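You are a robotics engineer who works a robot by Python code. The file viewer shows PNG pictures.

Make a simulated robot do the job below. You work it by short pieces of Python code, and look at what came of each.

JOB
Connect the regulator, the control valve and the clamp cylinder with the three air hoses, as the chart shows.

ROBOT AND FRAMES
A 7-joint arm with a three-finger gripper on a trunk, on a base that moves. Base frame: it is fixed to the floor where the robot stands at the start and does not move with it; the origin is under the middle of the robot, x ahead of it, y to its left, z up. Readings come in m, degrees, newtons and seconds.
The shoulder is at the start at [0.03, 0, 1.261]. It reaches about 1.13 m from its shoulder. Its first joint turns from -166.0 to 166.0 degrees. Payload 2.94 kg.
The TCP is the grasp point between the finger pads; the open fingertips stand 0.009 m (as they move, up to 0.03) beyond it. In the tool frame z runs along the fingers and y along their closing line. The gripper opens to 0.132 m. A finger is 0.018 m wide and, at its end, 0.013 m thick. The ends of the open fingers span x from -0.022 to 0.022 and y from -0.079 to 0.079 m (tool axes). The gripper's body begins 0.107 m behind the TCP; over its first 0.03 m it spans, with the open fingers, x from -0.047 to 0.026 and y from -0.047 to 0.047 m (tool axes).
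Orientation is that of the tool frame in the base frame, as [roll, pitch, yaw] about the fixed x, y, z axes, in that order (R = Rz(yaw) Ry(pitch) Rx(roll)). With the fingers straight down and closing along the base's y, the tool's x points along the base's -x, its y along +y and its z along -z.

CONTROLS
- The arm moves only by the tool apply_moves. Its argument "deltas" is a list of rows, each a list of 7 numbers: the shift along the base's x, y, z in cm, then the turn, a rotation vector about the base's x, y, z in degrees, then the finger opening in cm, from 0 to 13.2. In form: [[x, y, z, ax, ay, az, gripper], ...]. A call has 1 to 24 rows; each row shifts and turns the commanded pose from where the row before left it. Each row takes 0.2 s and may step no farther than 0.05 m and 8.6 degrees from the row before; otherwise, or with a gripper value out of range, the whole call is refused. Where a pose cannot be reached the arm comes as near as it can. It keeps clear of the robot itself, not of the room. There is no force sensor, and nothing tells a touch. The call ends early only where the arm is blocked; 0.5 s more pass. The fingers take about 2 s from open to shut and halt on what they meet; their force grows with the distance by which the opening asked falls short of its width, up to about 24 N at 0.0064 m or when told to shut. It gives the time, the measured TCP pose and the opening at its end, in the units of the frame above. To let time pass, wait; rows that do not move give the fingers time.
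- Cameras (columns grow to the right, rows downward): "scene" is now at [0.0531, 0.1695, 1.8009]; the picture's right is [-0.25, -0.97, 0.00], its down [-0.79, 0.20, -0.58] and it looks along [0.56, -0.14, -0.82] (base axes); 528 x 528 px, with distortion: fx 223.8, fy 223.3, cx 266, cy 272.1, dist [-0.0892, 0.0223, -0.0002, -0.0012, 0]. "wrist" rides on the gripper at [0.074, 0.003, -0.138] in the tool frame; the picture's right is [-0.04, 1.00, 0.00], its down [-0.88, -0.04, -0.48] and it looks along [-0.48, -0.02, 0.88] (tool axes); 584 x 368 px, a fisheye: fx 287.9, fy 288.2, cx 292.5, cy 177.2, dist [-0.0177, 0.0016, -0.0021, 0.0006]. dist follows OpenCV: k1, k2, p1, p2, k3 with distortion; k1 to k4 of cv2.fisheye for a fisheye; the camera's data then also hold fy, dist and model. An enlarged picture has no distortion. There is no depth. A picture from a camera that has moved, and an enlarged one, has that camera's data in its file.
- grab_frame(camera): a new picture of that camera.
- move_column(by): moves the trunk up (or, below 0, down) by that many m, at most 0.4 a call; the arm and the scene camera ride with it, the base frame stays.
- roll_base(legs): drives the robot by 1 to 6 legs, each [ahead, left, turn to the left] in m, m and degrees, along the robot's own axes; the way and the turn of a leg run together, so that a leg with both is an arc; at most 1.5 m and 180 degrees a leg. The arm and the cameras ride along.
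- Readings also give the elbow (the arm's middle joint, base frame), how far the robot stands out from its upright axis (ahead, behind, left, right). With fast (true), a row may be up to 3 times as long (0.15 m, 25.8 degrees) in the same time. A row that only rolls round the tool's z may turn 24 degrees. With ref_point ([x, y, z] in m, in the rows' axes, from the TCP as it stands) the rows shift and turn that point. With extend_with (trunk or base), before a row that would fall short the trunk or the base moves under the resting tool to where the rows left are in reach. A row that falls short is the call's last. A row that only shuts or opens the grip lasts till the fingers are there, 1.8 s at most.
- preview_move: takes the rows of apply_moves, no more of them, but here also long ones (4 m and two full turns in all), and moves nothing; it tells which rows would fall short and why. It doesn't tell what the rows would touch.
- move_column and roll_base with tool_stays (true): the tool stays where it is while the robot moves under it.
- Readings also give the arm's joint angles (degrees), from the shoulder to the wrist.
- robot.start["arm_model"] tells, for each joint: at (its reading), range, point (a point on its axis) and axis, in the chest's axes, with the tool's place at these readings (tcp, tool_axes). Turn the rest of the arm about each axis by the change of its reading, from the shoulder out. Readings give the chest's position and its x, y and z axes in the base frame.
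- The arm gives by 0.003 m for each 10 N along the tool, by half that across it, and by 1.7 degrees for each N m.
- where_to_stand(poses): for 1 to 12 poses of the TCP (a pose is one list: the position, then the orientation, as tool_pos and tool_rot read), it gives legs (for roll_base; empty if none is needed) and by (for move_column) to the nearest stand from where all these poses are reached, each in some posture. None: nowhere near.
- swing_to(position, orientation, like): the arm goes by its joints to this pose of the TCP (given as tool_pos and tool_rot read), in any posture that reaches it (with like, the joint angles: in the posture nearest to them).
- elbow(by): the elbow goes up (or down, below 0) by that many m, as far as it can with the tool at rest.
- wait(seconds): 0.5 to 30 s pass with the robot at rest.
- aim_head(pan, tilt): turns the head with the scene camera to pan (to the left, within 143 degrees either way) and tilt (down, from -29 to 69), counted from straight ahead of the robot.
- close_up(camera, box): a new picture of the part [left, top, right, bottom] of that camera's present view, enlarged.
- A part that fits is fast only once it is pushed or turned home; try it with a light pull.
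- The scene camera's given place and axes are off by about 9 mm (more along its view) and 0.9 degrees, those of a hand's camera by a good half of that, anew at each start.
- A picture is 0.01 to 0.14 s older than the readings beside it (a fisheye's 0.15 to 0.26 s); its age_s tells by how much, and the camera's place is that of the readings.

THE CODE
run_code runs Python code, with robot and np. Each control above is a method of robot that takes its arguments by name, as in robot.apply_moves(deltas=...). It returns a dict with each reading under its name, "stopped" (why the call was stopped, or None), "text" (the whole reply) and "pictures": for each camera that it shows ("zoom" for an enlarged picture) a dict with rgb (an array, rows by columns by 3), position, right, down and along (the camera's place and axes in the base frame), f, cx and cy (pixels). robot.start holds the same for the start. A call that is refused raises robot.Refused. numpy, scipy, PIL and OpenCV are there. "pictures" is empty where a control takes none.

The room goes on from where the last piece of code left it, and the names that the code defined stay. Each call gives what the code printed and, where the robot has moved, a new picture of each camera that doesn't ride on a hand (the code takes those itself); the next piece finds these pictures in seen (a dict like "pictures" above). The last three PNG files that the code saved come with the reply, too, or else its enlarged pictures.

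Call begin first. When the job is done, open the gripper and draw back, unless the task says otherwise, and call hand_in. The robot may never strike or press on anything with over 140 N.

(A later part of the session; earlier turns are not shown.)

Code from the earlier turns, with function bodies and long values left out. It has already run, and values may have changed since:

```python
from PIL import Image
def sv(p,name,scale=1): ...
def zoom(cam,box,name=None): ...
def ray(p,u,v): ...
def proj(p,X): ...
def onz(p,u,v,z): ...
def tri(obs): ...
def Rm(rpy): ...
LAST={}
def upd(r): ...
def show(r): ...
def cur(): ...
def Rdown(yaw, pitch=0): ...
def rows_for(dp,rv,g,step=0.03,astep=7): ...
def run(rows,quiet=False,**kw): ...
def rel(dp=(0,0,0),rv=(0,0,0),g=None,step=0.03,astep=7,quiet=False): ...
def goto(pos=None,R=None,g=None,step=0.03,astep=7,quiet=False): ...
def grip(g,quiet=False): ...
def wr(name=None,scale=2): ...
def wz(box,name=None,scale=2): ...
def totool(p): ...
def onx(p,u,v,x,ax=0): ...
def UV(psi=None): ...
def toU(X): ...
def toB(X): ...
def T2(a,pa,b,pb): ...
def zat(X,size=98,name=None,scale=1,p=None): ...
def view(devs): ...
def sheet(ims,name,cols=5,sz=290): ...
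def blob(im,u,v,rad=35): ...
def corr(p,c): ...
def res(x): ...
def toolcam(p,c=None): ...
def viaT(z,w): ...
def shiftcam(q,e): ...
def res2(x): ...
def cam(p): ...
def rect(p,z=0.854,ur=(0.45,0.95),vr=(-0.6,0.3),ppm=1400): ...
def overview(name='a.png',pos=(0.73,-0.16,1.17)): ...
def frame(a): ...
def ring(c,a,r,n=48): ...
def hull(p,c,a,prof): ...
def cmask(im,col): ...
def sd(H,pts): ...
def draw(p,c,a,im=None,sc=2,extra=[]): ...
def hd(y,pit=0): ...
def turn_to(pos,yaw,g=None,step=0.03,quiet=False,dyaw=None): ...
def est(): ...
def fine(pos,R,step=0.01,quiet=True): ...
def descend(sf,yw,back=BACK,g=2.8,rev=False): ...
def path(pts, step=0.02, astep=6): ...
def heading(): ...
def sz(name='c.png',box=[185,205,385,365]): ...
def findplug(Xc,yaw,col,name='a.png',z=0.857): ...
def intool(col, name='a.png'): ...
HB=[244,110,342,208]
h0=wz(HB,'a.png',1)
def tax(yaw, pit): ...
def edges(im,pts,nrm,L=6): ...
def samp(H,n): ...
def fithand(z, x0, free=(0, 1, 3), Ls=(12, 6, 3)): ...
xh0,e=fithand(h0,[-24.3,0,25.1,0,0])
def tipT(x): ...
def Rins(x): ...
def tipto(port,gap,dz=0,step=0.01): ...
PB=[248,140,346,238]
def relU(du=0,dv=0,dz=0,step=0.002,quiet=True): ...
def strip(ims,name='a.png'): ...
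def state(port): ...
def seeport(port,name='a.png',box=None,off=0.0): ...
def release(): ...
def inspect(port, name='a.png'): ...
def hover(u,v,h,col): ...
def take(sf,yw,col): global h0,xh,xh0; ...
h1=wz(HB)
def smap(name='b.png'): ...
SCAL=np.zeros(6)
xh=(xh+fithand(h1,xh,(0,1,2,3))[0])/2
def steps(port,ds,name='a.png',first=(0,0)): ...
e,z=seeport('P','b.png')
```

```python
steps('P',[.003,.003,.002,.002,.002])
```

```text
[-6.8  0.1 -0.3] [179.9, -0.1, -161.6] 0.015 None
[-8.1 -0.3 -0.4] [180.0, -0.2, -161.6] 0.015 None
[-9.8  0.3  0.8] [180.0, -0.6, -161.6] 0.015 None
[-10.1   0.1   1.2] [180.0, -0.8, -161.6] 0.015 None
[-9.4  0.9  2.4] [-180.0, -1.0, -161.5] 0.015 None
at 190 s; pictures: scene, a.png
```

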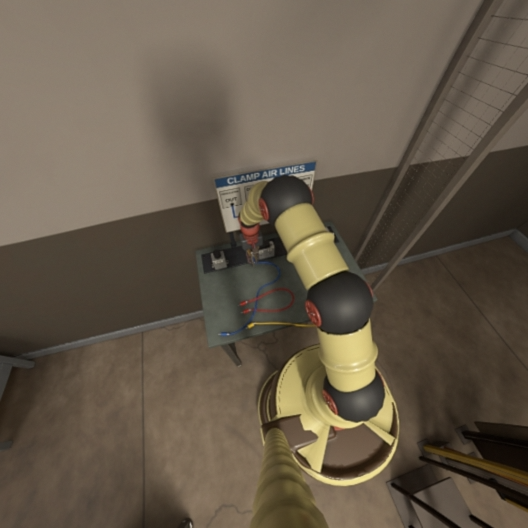

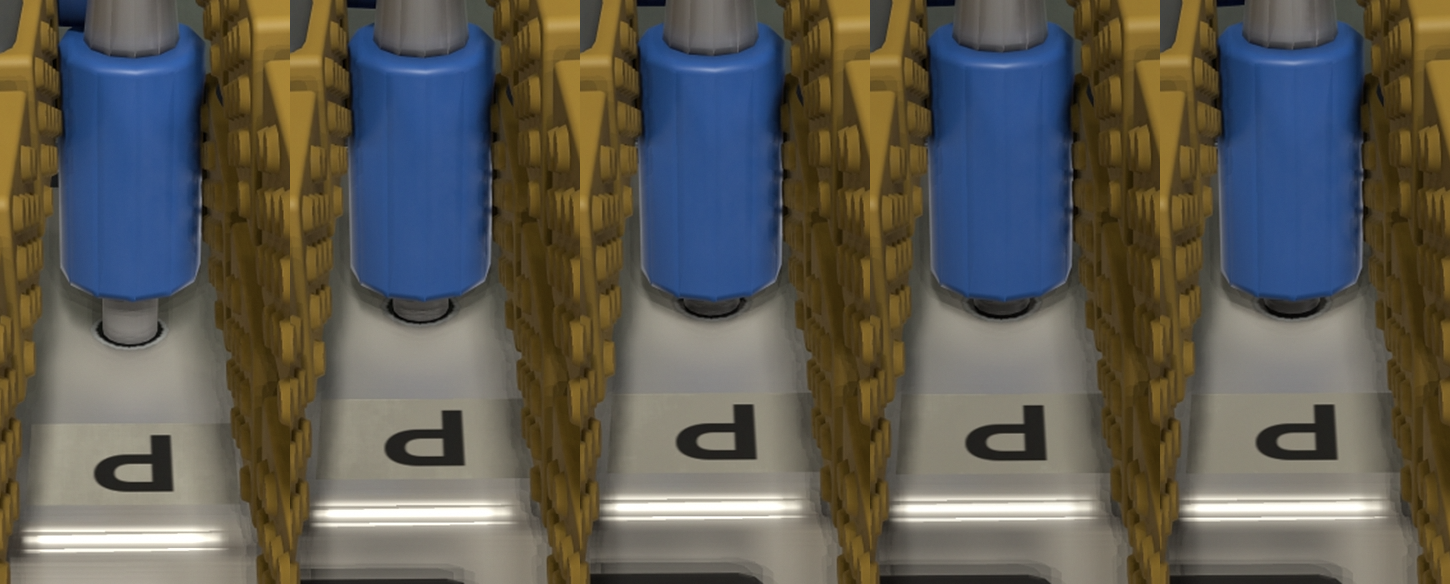

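```python
steps('P',[.0015,.0015])
```

```text
[-13.    0.1   2.4] [-180.0, -1.0, -161.5] 0.015 None
[-13.5   0.1   2.4] [-180.0, -1.0, -161.5] 0.015 None
at 191 s; pictures: scene, a.png
```

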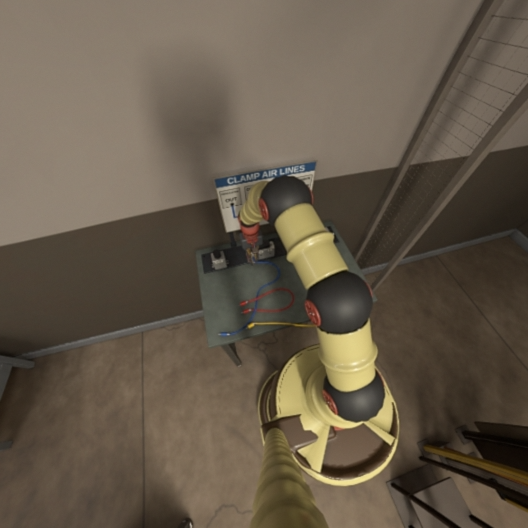

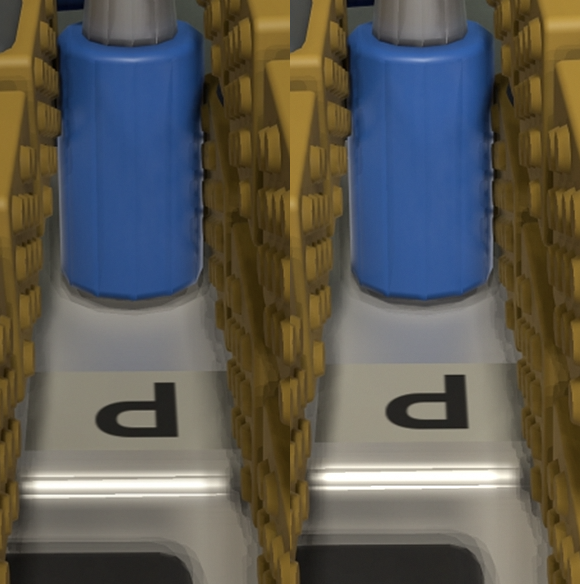

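```python
steps('P',[.0015,-.005,-.0035,-.002,-.002])
```

```text
[-13.2  -0.2   2.1] [180.0, -1.1, -161.6] 0.015 None
[-13.6   0.3   1.4] [180.0, -0.7, -161.7] 0.015 None
[-13.6   0.6   0.8] [-179.9, -0.2, -161.6] 0.015 None
[-14.7  -0.6   0.2] [180.0, 0.1, -161.6] 0.015 None
[-13.5   0.2  -1.1] [180.0, 0.3, -161.7] 0.015 None
at 193 s; pictures: scene, a.png
```

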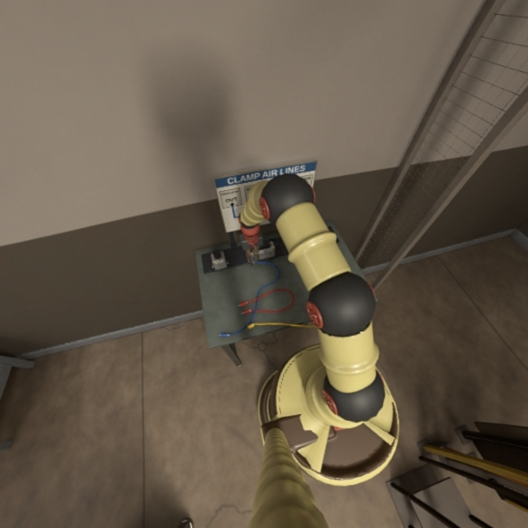

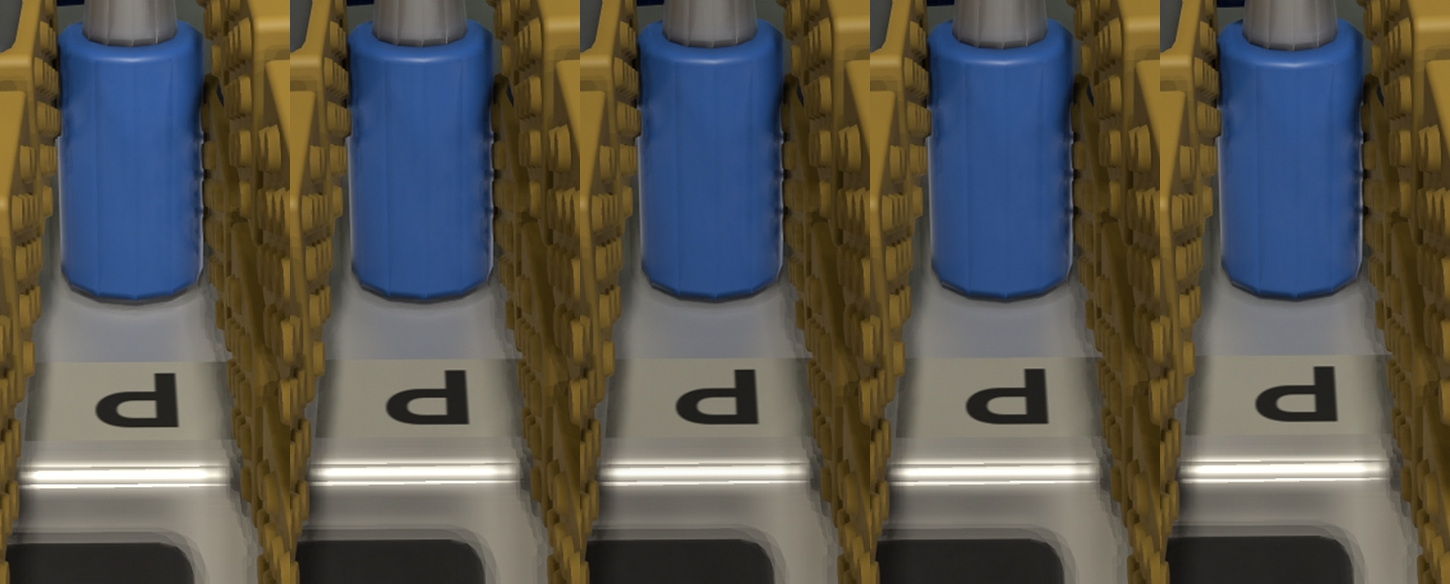

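```python
def release():
    grip(2.8,True);relU(-0.003,0,0.003,step=0.004);relU(0,0,0.06,step=0.012,quiet=False)
relU(0.0035)
release()
z=inspect('P')
p=overview('b.png',pos=(0.60,-0.10,1.22))
```

```text
t 197.2 pos [0.8272, 0.1863, 0.9831] rot [-179.9, 0.2, -161.6] open 0.0278 J [-8.9, 33.2, 25.8, 78.3, -0.1, 42.1, 6.2] stopped None
at 201 s; pictures: scene, a.png, b.png
```

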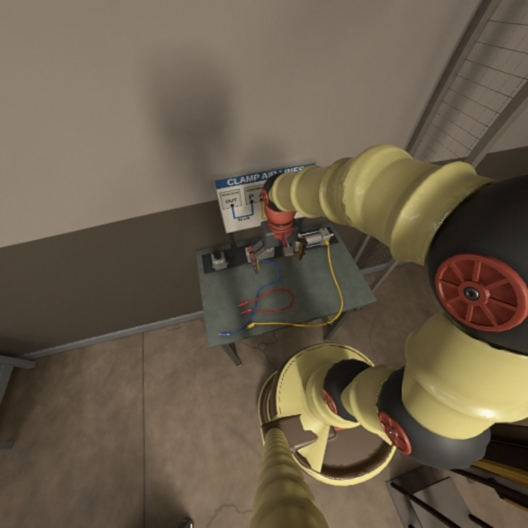

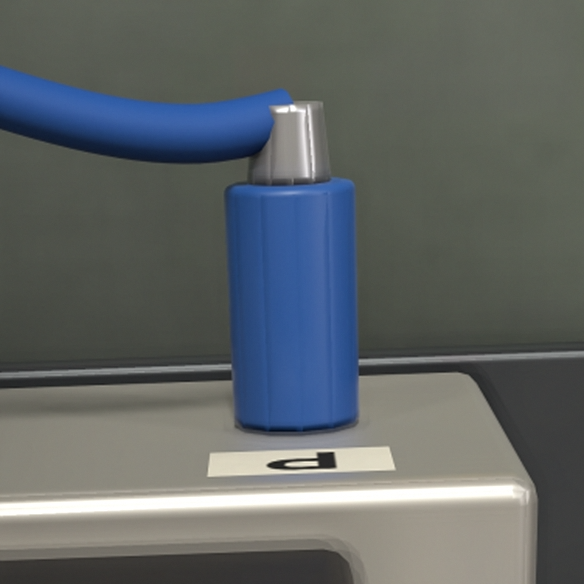

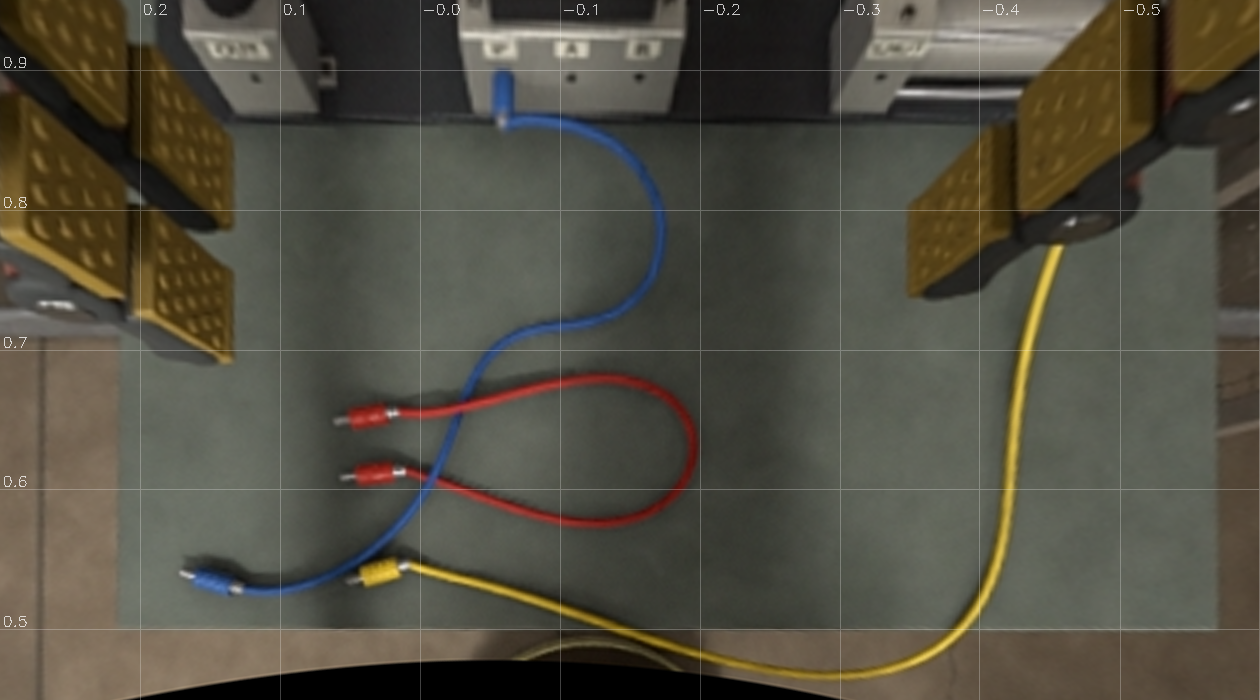

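```python
sf,yw=hover(0.654,0.037,95,'r')
```

```text
t 204.8 pos [0.6177, 0.2224, 0.9456] rot [-179.8, 0.2, -68.1] open 0.0452 J [-23.0, 16.9, 38.1, 99.5, 0.5, 25.1, -73.5] stopped None
sleeve front [0.6143 0.2355 0.857 ] [0.6559 0.0507 0.857 ] yaw 116.2 res 0.62 0.51
at 205 s; pictures: scene, a.png
```

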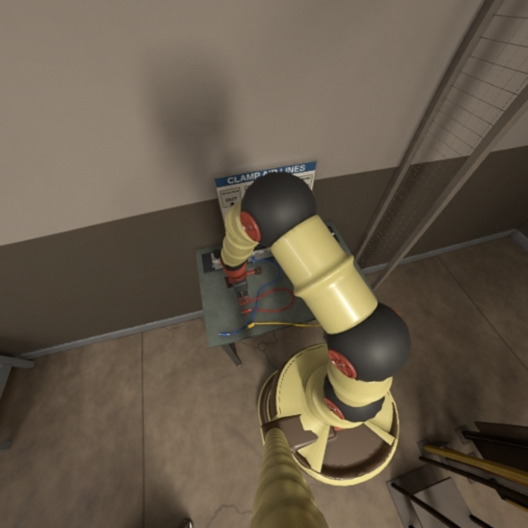

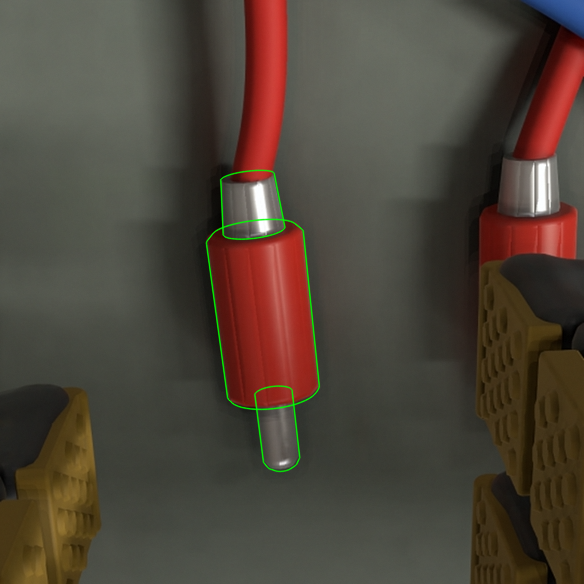

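```python
take(sf,yw,'r')
```

```text
err mm [0.5 1.1 0.6] [-0.08  0.14  0.13] 0.0285 [-21.7, 23.7, 40.7, 95.5, 0.2, 20.0, -79.1]
sleeve front [0.6141 0.2373 0.857 ] [0.6562 0.0525 0.857 ] yaw 115.6 res 0.88 0.38
sleeve front in tool mm [-25.5   0.3  25.8] dyaw -0.7
t 210.3 pos [0.624, 0.2148, 0.882] rot [179.7, 0.1, -63.7] open 0.0151 J [-21.9, 23.7, 40.7, 95.6, 0.5, 20.0, -79.3] stopped None
in hand [-22.9315  -0.5951  25.3765  -0.7285   0.    ] 0.5267820202407777 free z [-23.5295  -0.6015  26.3442  -0.7436   0.    ]
at 210 s; pictures: scene, a.png
```

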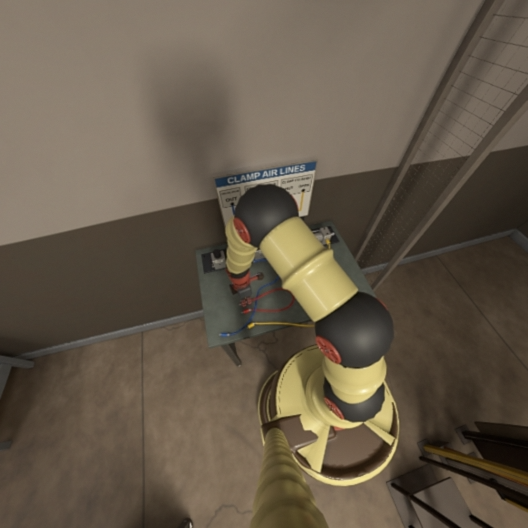

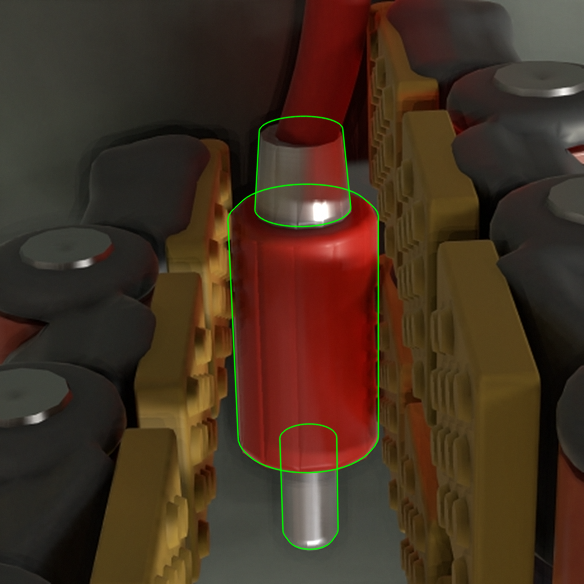

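```python
def regrip(dx):
    global h0,xh,xh0
    grip(2.4,True);rel(cur()[1].apply([dx,0,0]),quiet=True);grip(1.8,True);grip(0)
    p,R=est();zt=(p[2]-0.857)*1000
    h0=wz(HB);xh0,e=fithand(h0,[-24.8,-0.3,zt,0,0]);print('in hand',xh0,e,'free z',fithand(h0,xh0,(0,1,2,3))[0]);xh=xh0.copy()
    Image.fromarray(draw(toolcam(h0),xh[:3]/1000,tax(*xh[3:]),sc=1)).save('a.png')
regrip(0.002)
```

```text
t 214.8 pos [0.6241, 0.2139, 0.8826] rot [-179.9, 0.0, -63.8] open 0.0148 J [-21.6, 23.6, 40.9, 95.7, 0.4, 19.4, -79.3] stopped None
in hand [-25.0822  -0.4778  25.3782  -0.2286   0.    ] 0.4609711350088559 free z [-25.2987  -0.4804  25.7175  -0.2368   0.    ]
at 215 s; pictures: scene, a.png
```

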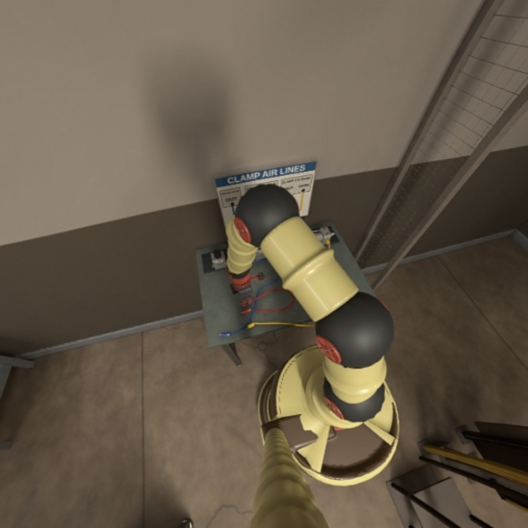

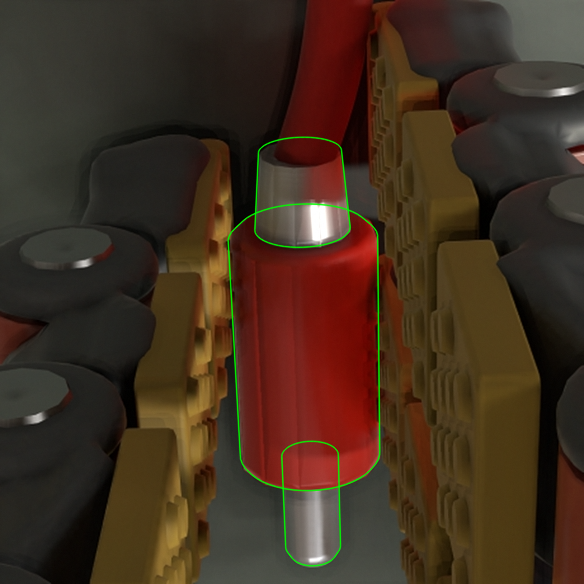

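```python
path.y=heading()
path([(0.657,0.02,0.92,None),(0.69,-0.01,0.98,80),(0.77,-0.08,0.995,50),(0.815,-0.18,0.99,20),(0.815,-0.27,0.97,0),(0.815,-0.30,0.95,0)])
sz('b.png')
h1=wz(HB);xh,e=fithand(h1,xh0);xf=fithand(h1,xh,(0,1,2,3))[0];print(xh,e,'free z',xf);xh=(xh+xf)/2
tipto('SHUT',0.014,0.02);tipto('SHUT',0.009,0.001)
e,z=seeport('SHUT','c.png')
```

```text
t 221.7 pos [0.8674, -0.0561, 0.9499] rot [180.0, 0.4, -163.3] open 0.0148 J [13.0, 32.4, 30.1, 79.0, 0.2, 37.9, -14.2] stopped None
[-25.0473  -0.5718  25.3782  -0.6228   0.    ] 0.6602975668395238 free z [-25.4652  -0.5737  26.0898  -0.5896   0.    ]
port-tip mm: by size [ 7.97 -0.93 -0.02] by pose range [ 8.47 -0.93 -0.71] range 189.5 188.6 axis err [ 0.02 -0.06 -0.03]
at 224 s; pictures: scene, b.png, c.png
```

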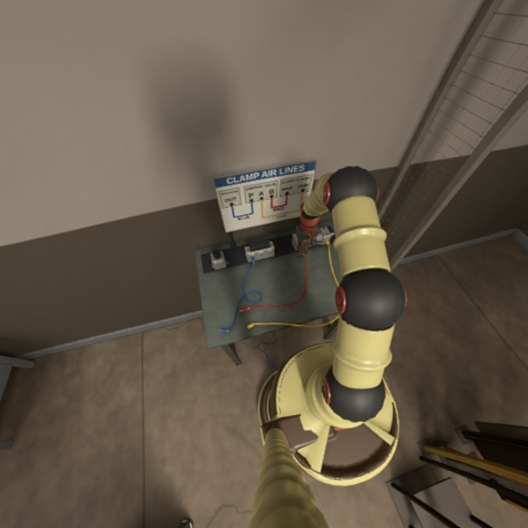

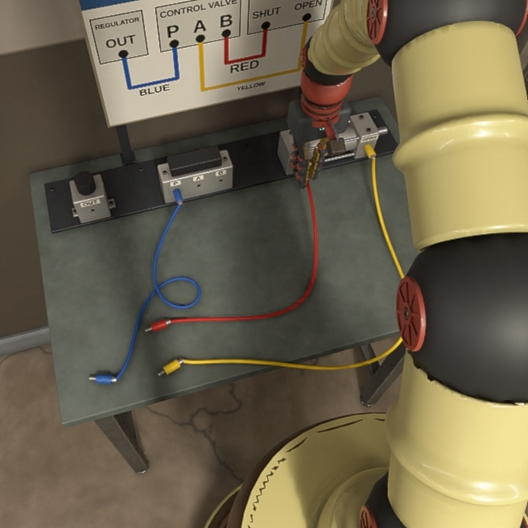

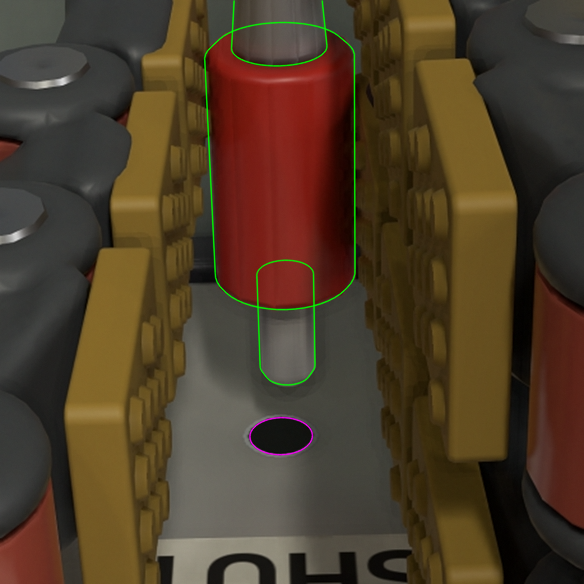

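```python
relU(e[0]-0.0055,e[1]*.7,e[2]*.6)
e,z=seeport('SHUT','b.png')
steps('SHUT',[e[0]-0.001,.002,.002,.002],first=(e[1]*.5,e[2]*.4))
```

```text
port-tip mm: by size [ 6.72 -0.23  0.24] by pose range [ 7.02 -0.23 -0.17] range 188.2 187.7 axis err [-0.02  0.01 -0.03]
[1.6 0.8 0.5] [-180.0, 0.0, -162.9] 0.0148 None
[-1.6  0.2  0.4] [-180.0, 0.0, -162.9] 0.0148 None
[-2.2 -0.3  0.2] [-180.0, 0.1, -162.7] 0.0148 None
[-2.9 -0.4 -0.1] [180.0, -0.1, -162.8] 0.0148 None
at 227 s; pictures: scene, b.png, a.png
```

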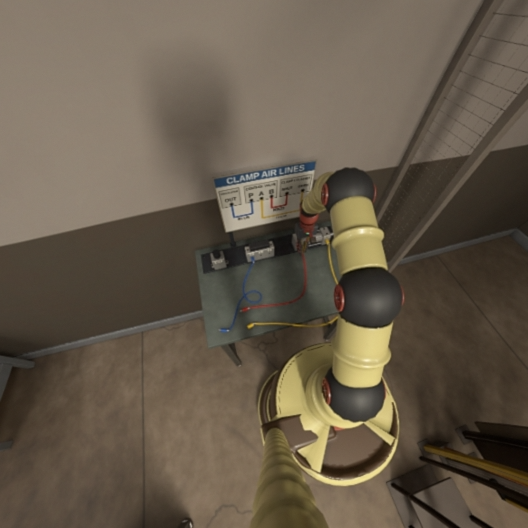

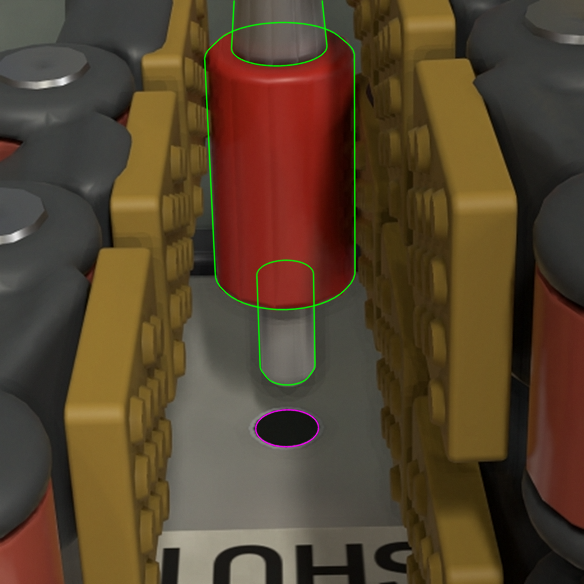

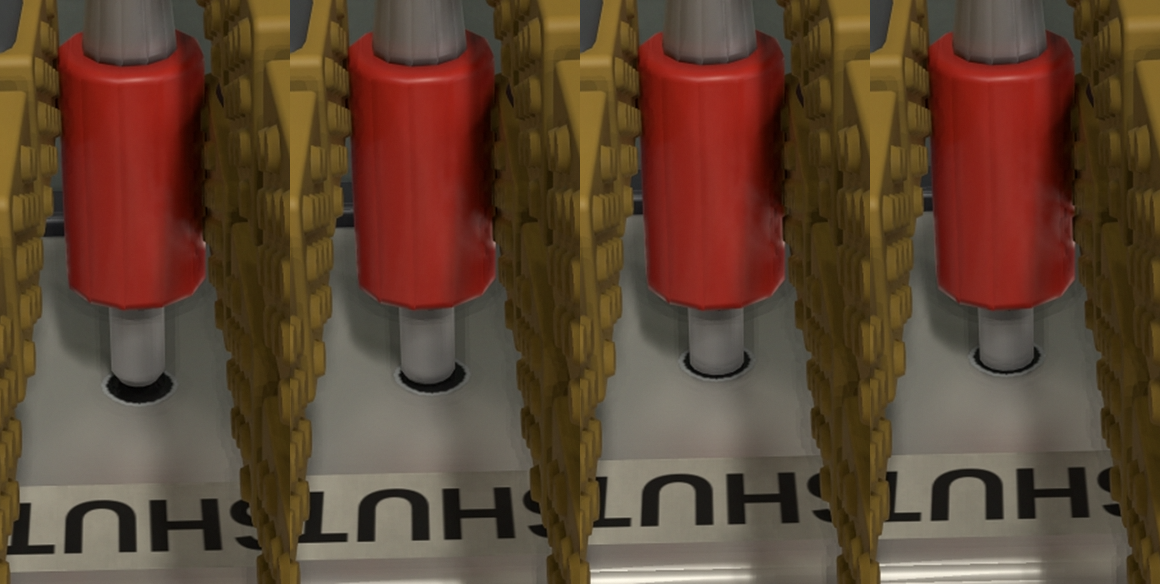

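```python
steps('SHUT',[.004,.004,.003,.002,.002])
```

```text
[-6.2  0.   0.6] [180.0, -0.2, -162.8] 0.0148 None
[-7.4 -0.3  2.1] [179.9, -0.5, -162.8] 0.0148 None
[-9.2 -0.   1.1] [179.8, -0.9, -162.9] 0.0148 None
[-9.8  0.   2. ] [179.9, -1.1, -162.9] 0.0148 None
[-12.5  -0.4   1.5] [180.0, -1.0, -162.8] 0.0148 None
at 231 s; pictures: scene, a.png
```

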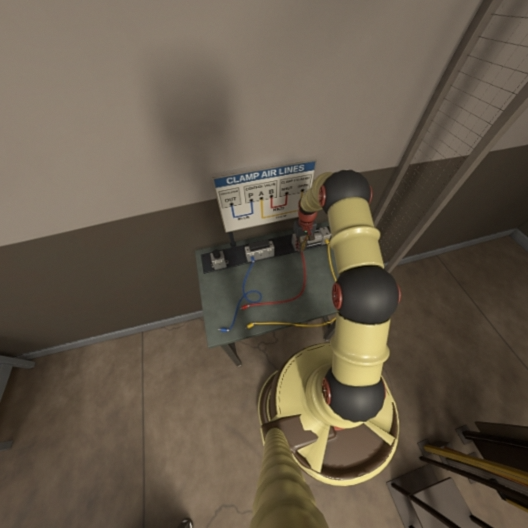

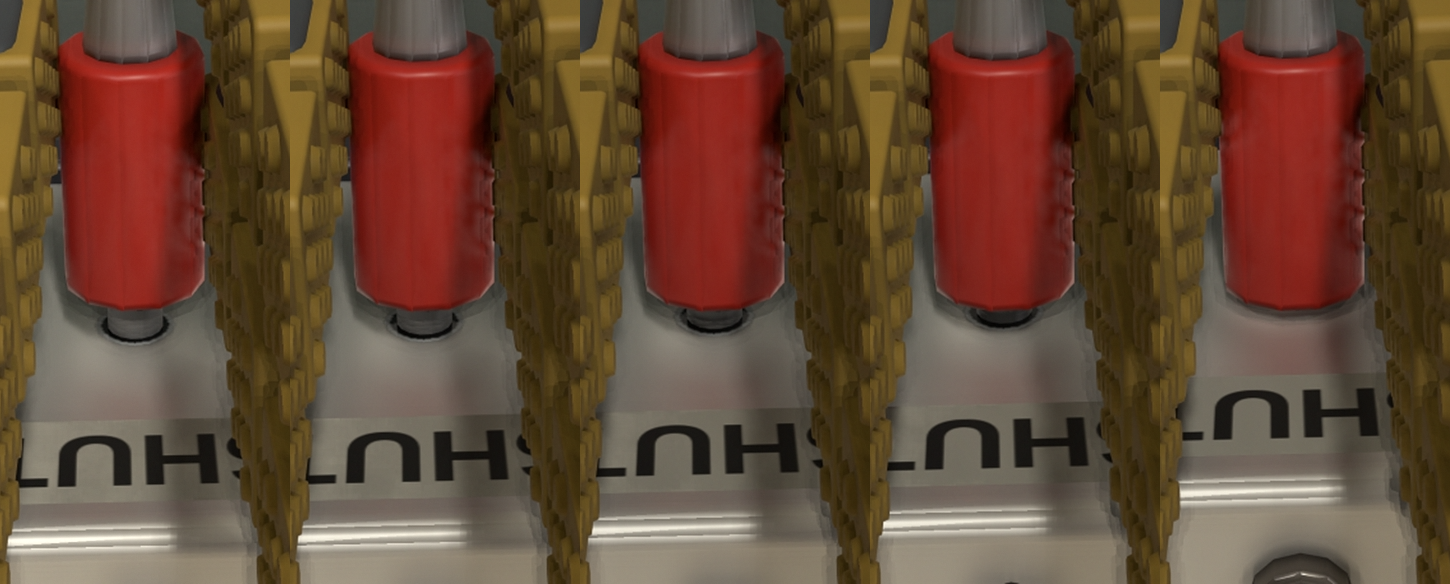

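```python
steps('SHUT',[.0015,.0015,-.009,-.002,-.002])
```

```text
[-12.6  -0.4   1.5] [179.9, -1.1, -163.0] 0.0148 None
[-14.2  -0.1   1.4] [179.9, -1.3, -162.8] 0.0148 None
[-13.9  -0.1   1. ] [180.0, -0.3, -162.7] 0.0148 None
[-14.2   0.1   0.7] [-179.9, 0.1, -162.7] 0.0148 None
[-13.6  -0.6   0.2] [-179.9, 0.4, -162.6] 0.0148 None
at 234 s; pictures: scene, a.png
```

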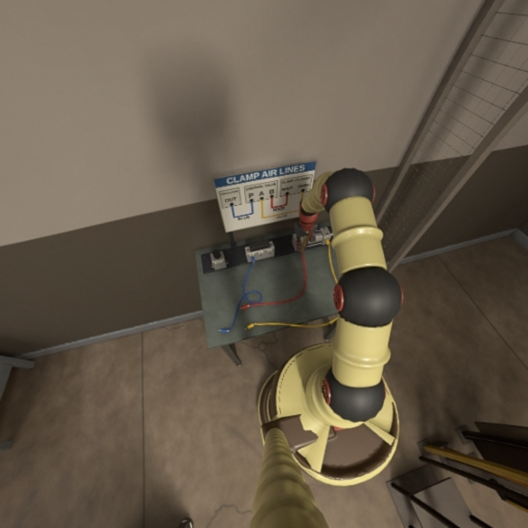

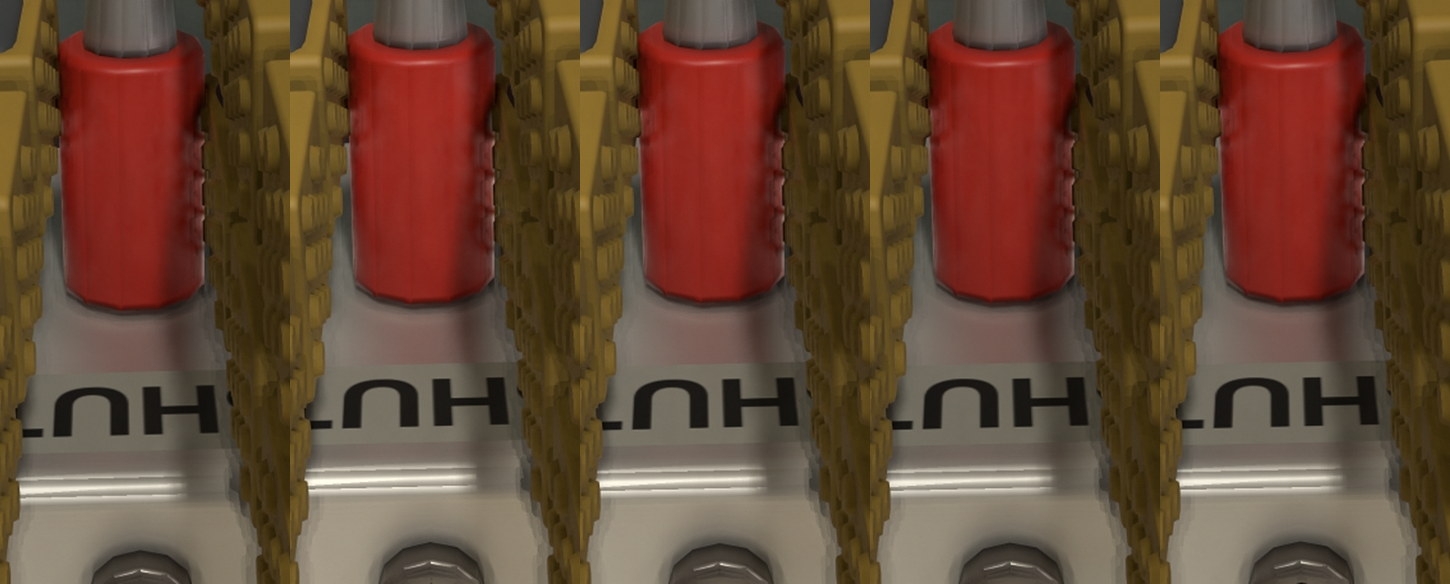

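```python
relU(0.0035)
release()
z=inspect('SHUT')
p=overview('b.png',pos=(0.60,-0.03,1.2))
z=zat(toB([0.68,0.0,0.86]),150,'c.png',1,p=cam(p))
```

```text
t 238.4 pos [0.8985, -0.0553, 0.9818] rot [-180.0, 0.0, -162.7] open 0.0277 J [13.1, 34.2, 26.9, 74.6, 0.1, 44.0, -14.8] stopped None
at 243 s; pictures: scene, a.png, b.png, c.png
```

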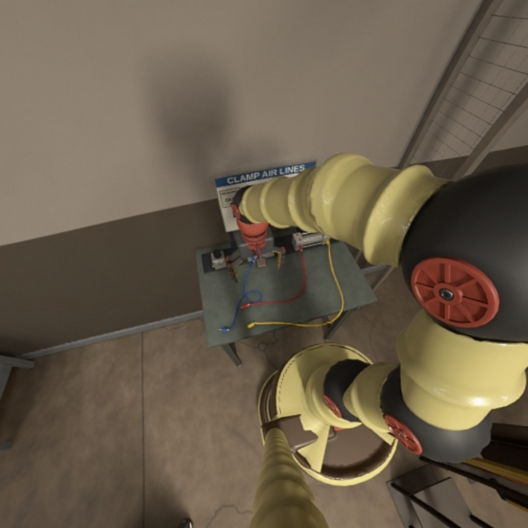

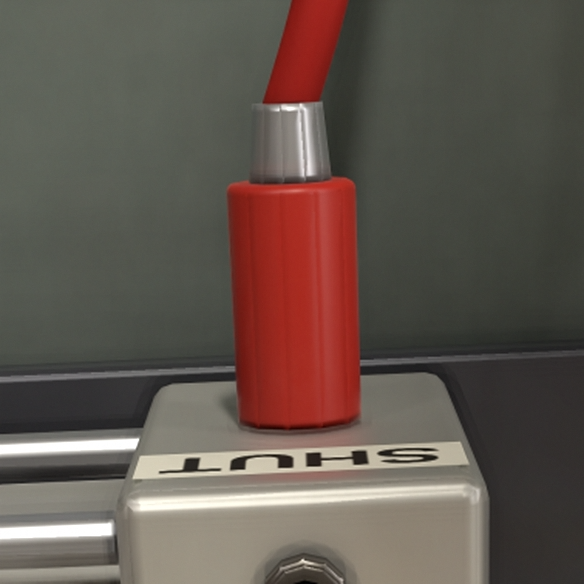

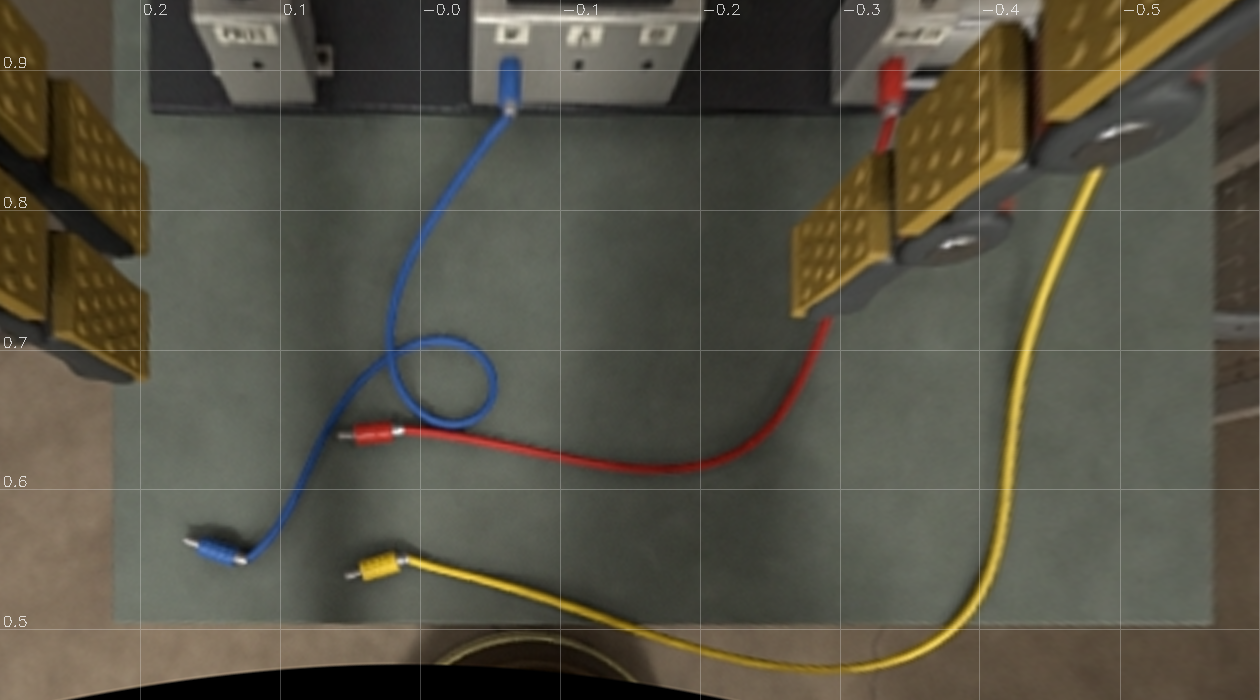

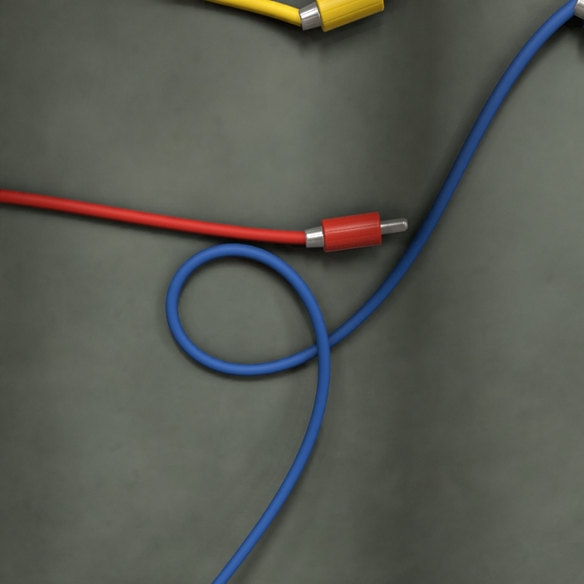

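```python
sf,yw=hover(0.556,0.147,68,'b')
wr('b.png',1)
```

```text
t 248.2 pos [0.4924, 0.2978, 0.9456] rot [-179.7, -0.1, -95.4] open 0.0453 J [-40.5, 12.8, 41.6, 102.1, -0.6, 23.2, -27.8] stopped None
sleeve front [0.4933 0.3085 0.857 ] [0.5608 0.1552 0.857 ] yaw 87.4 res 0.4 0.75
at 248 s; pictures: scene, a.png, b.png
```

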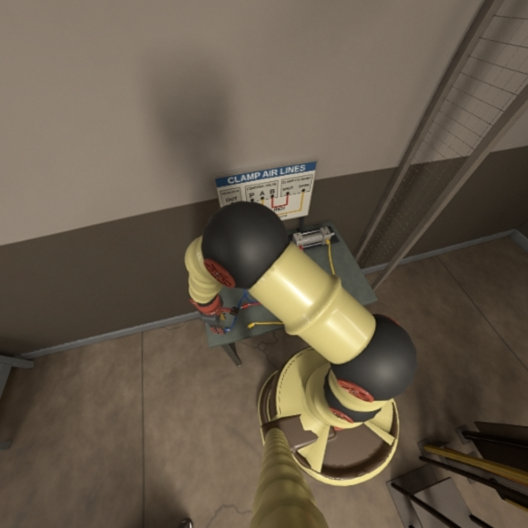

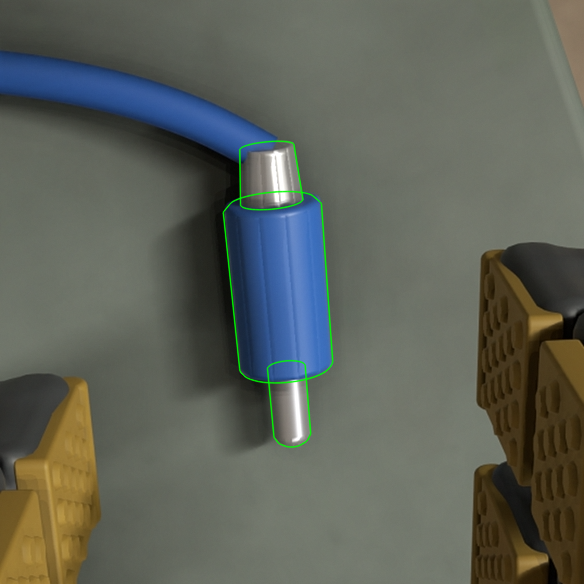

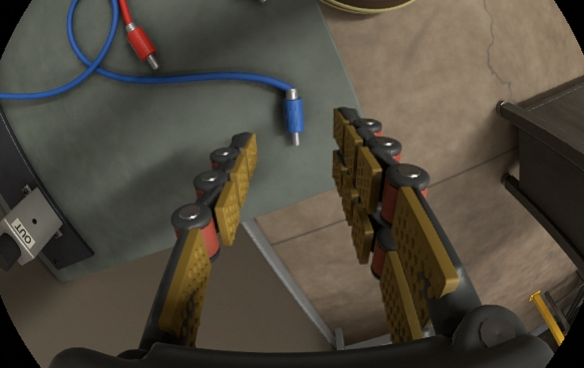

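```python
BACK=0.0248
take(sf,yw,'b')
```

```text
err mm [-0.   0.4 -0.1] [-0.01 -0.09 -0.01] 0.0282 [-39.4, 18.5, 45.3, 99.6, -0.1, 16.3, -32.3]
sleeve front [0.493  0.3093 0.857 ] [0.5607 0.156  0.857 ] yaw 87.3 res 1.09 2.61
sleeve front in tool mm [-24.8   0.3  25.1] dyaw -0.1
t 253.2 pos [0.4919, 0.2843, 0.882] rot [180.0, -0.1, -92.6] open 0.015 J [-39.4, 18.6, 45.3, 99.6, -0.2, 16.4, -32.2] stopped None
in hand [-24.7483  -1.174   24.5822  -2.0378   0.    ] 0.529436347396633 free z [-26.1968  -1.7409  27.3243  -3.2991   0.    ]
at 253 s; pictures: scene, a.png
```

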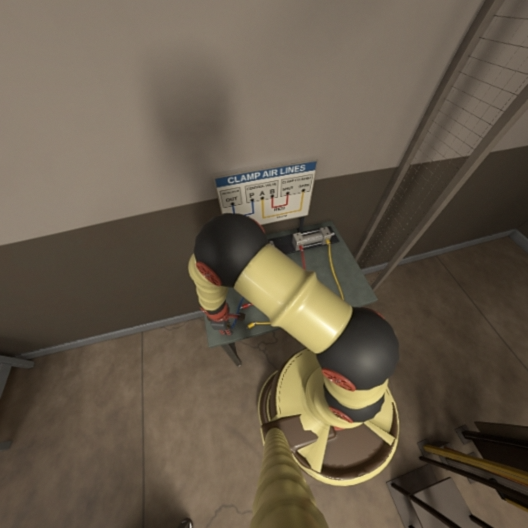

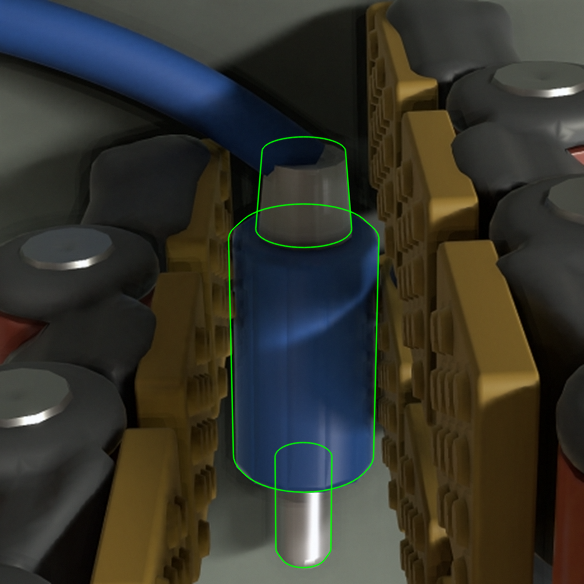

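```python
path.y=heading()
path([(0.555,0.135,0.92,None),(0.60,0.19,1.0,85),(0.72,0.27,1.08,90)])
sz('b.png',[165,205,325,365]);wr('c.png',1)
```

```text
t 257.3 pos [0.6129, 0.464, 1.0806] rot [-179.9, -0.1, -73.6] open 0.015 J [-39.7, 27.6, 24.5, 74.6, -0.1, 53.1, -51.0] stopped None
at 257 s; pictures: scene, b.png, c.png
```

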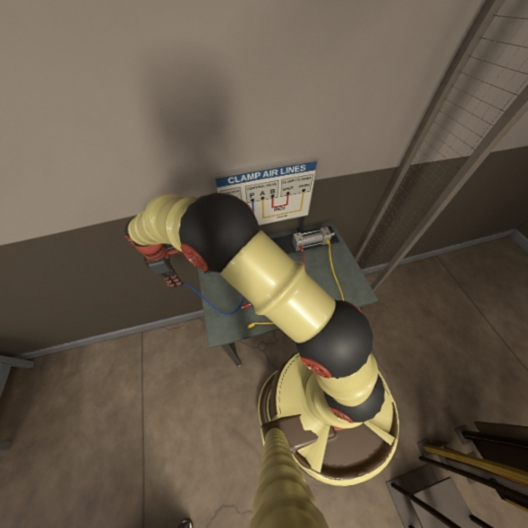

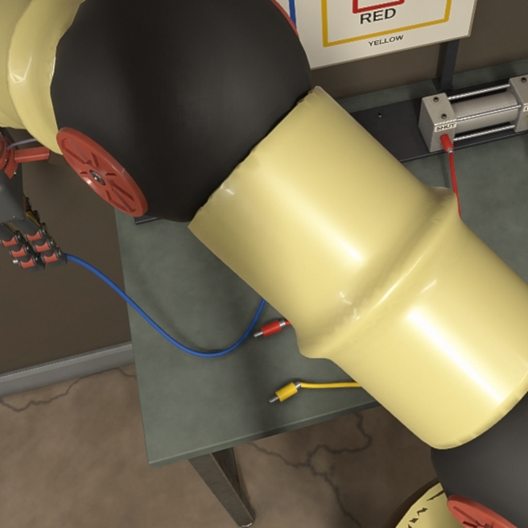

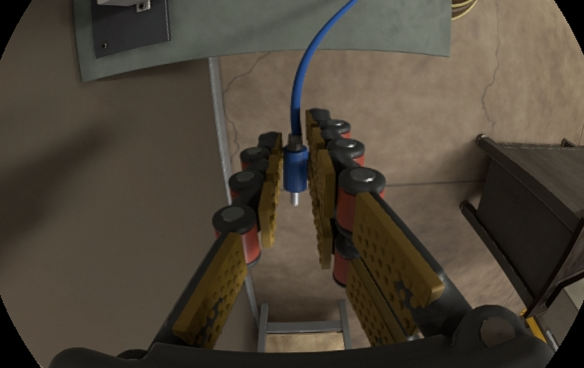

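```python
path([(0.79,0.22,1.04,45),(0.815,0.15,0.99,10),(0.815,0.118,0.955,0)])
sz('b.png',[165,205,325,365])
h1=wz(HB);xh,e=fithand(h1,[xh0[0]-.3,xh0[1],25.3,xh0[3],0]);xf=fithand(h1,xh,(0,1,2,3))[0];print(xh,e,'free z',xf,'free pitch',fithand(h1,xh,(0,1,3,4))[0])
Image.fromarray(draw(toolcam(h1),xh[:3]/1000,tax(*xh[3:]),sc=1)).save('a.png')
```

```text
t 261.7 pos [0.7472, 0.3463, 0.9546] rot [-179.6, -0.1, -163.1] open 0.015 J [-24.5, 36.3, 28.7, 71.9, -0.4, 43.0, 23.5] stopped None
[-25.3704  -0.9757  25.3     -1.6792   0.    ] 0.6222058165476676 free z [-25.6539  -0.9813  25.7506  -1.6844   0.    ] free pitch [-25.3441  -0.9727  25.3     -1.6798   0.5914]
at 262 s; pictures: scene, b.png, a.png
```

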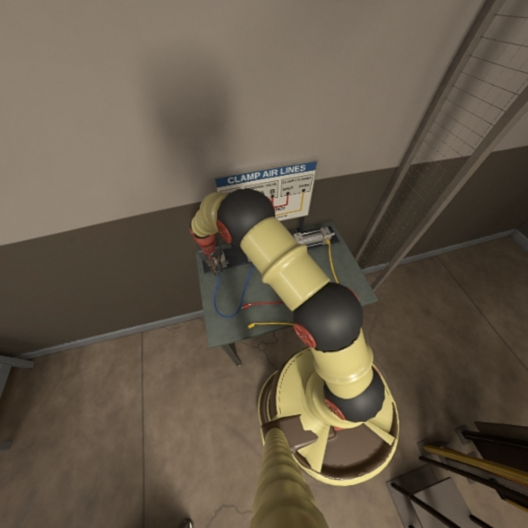

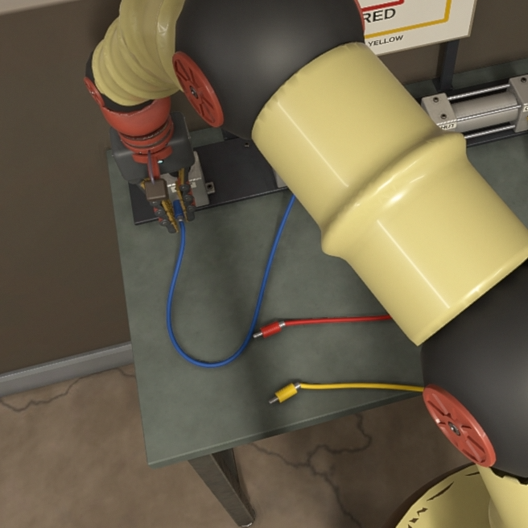

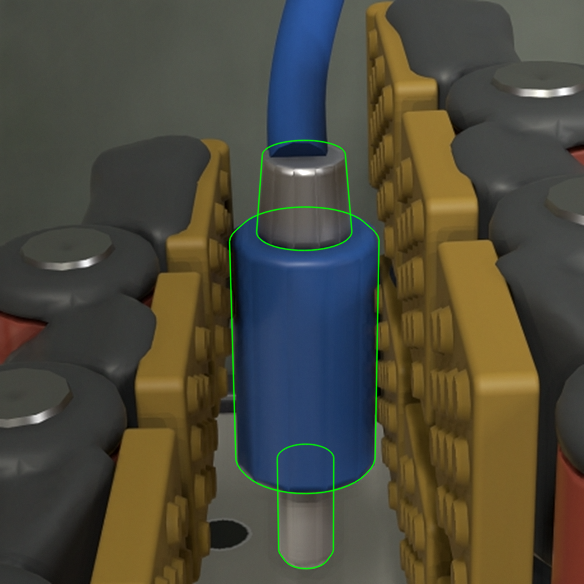

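```python
xh=(xh+xf)/2
tipto('OUT',0.016,0.02);tipto('OUT',0.011,0.002)
e,z=seeport('OUT','a.png')
relU(e[0]-0.006,e[1]*.7,e[2]*.6)
e,z=seeport('OUT','b.png')
```

```text
port-tip mm: by size [ 8.54 -0.62  2.71] by pose range [12.07 -0.6  -2.03] range 192.7 186.7 axis err [ 0.09  0.07 -0.25]
port-tip mm: by size [6.97 0.03 0.37] by pose range [ 9.42  0.06 -3.02] range 191.9 187.7 axis err [ 0.11  0.08 -0.27]
at 265 s; pictures: scene, a.png, b.png
```

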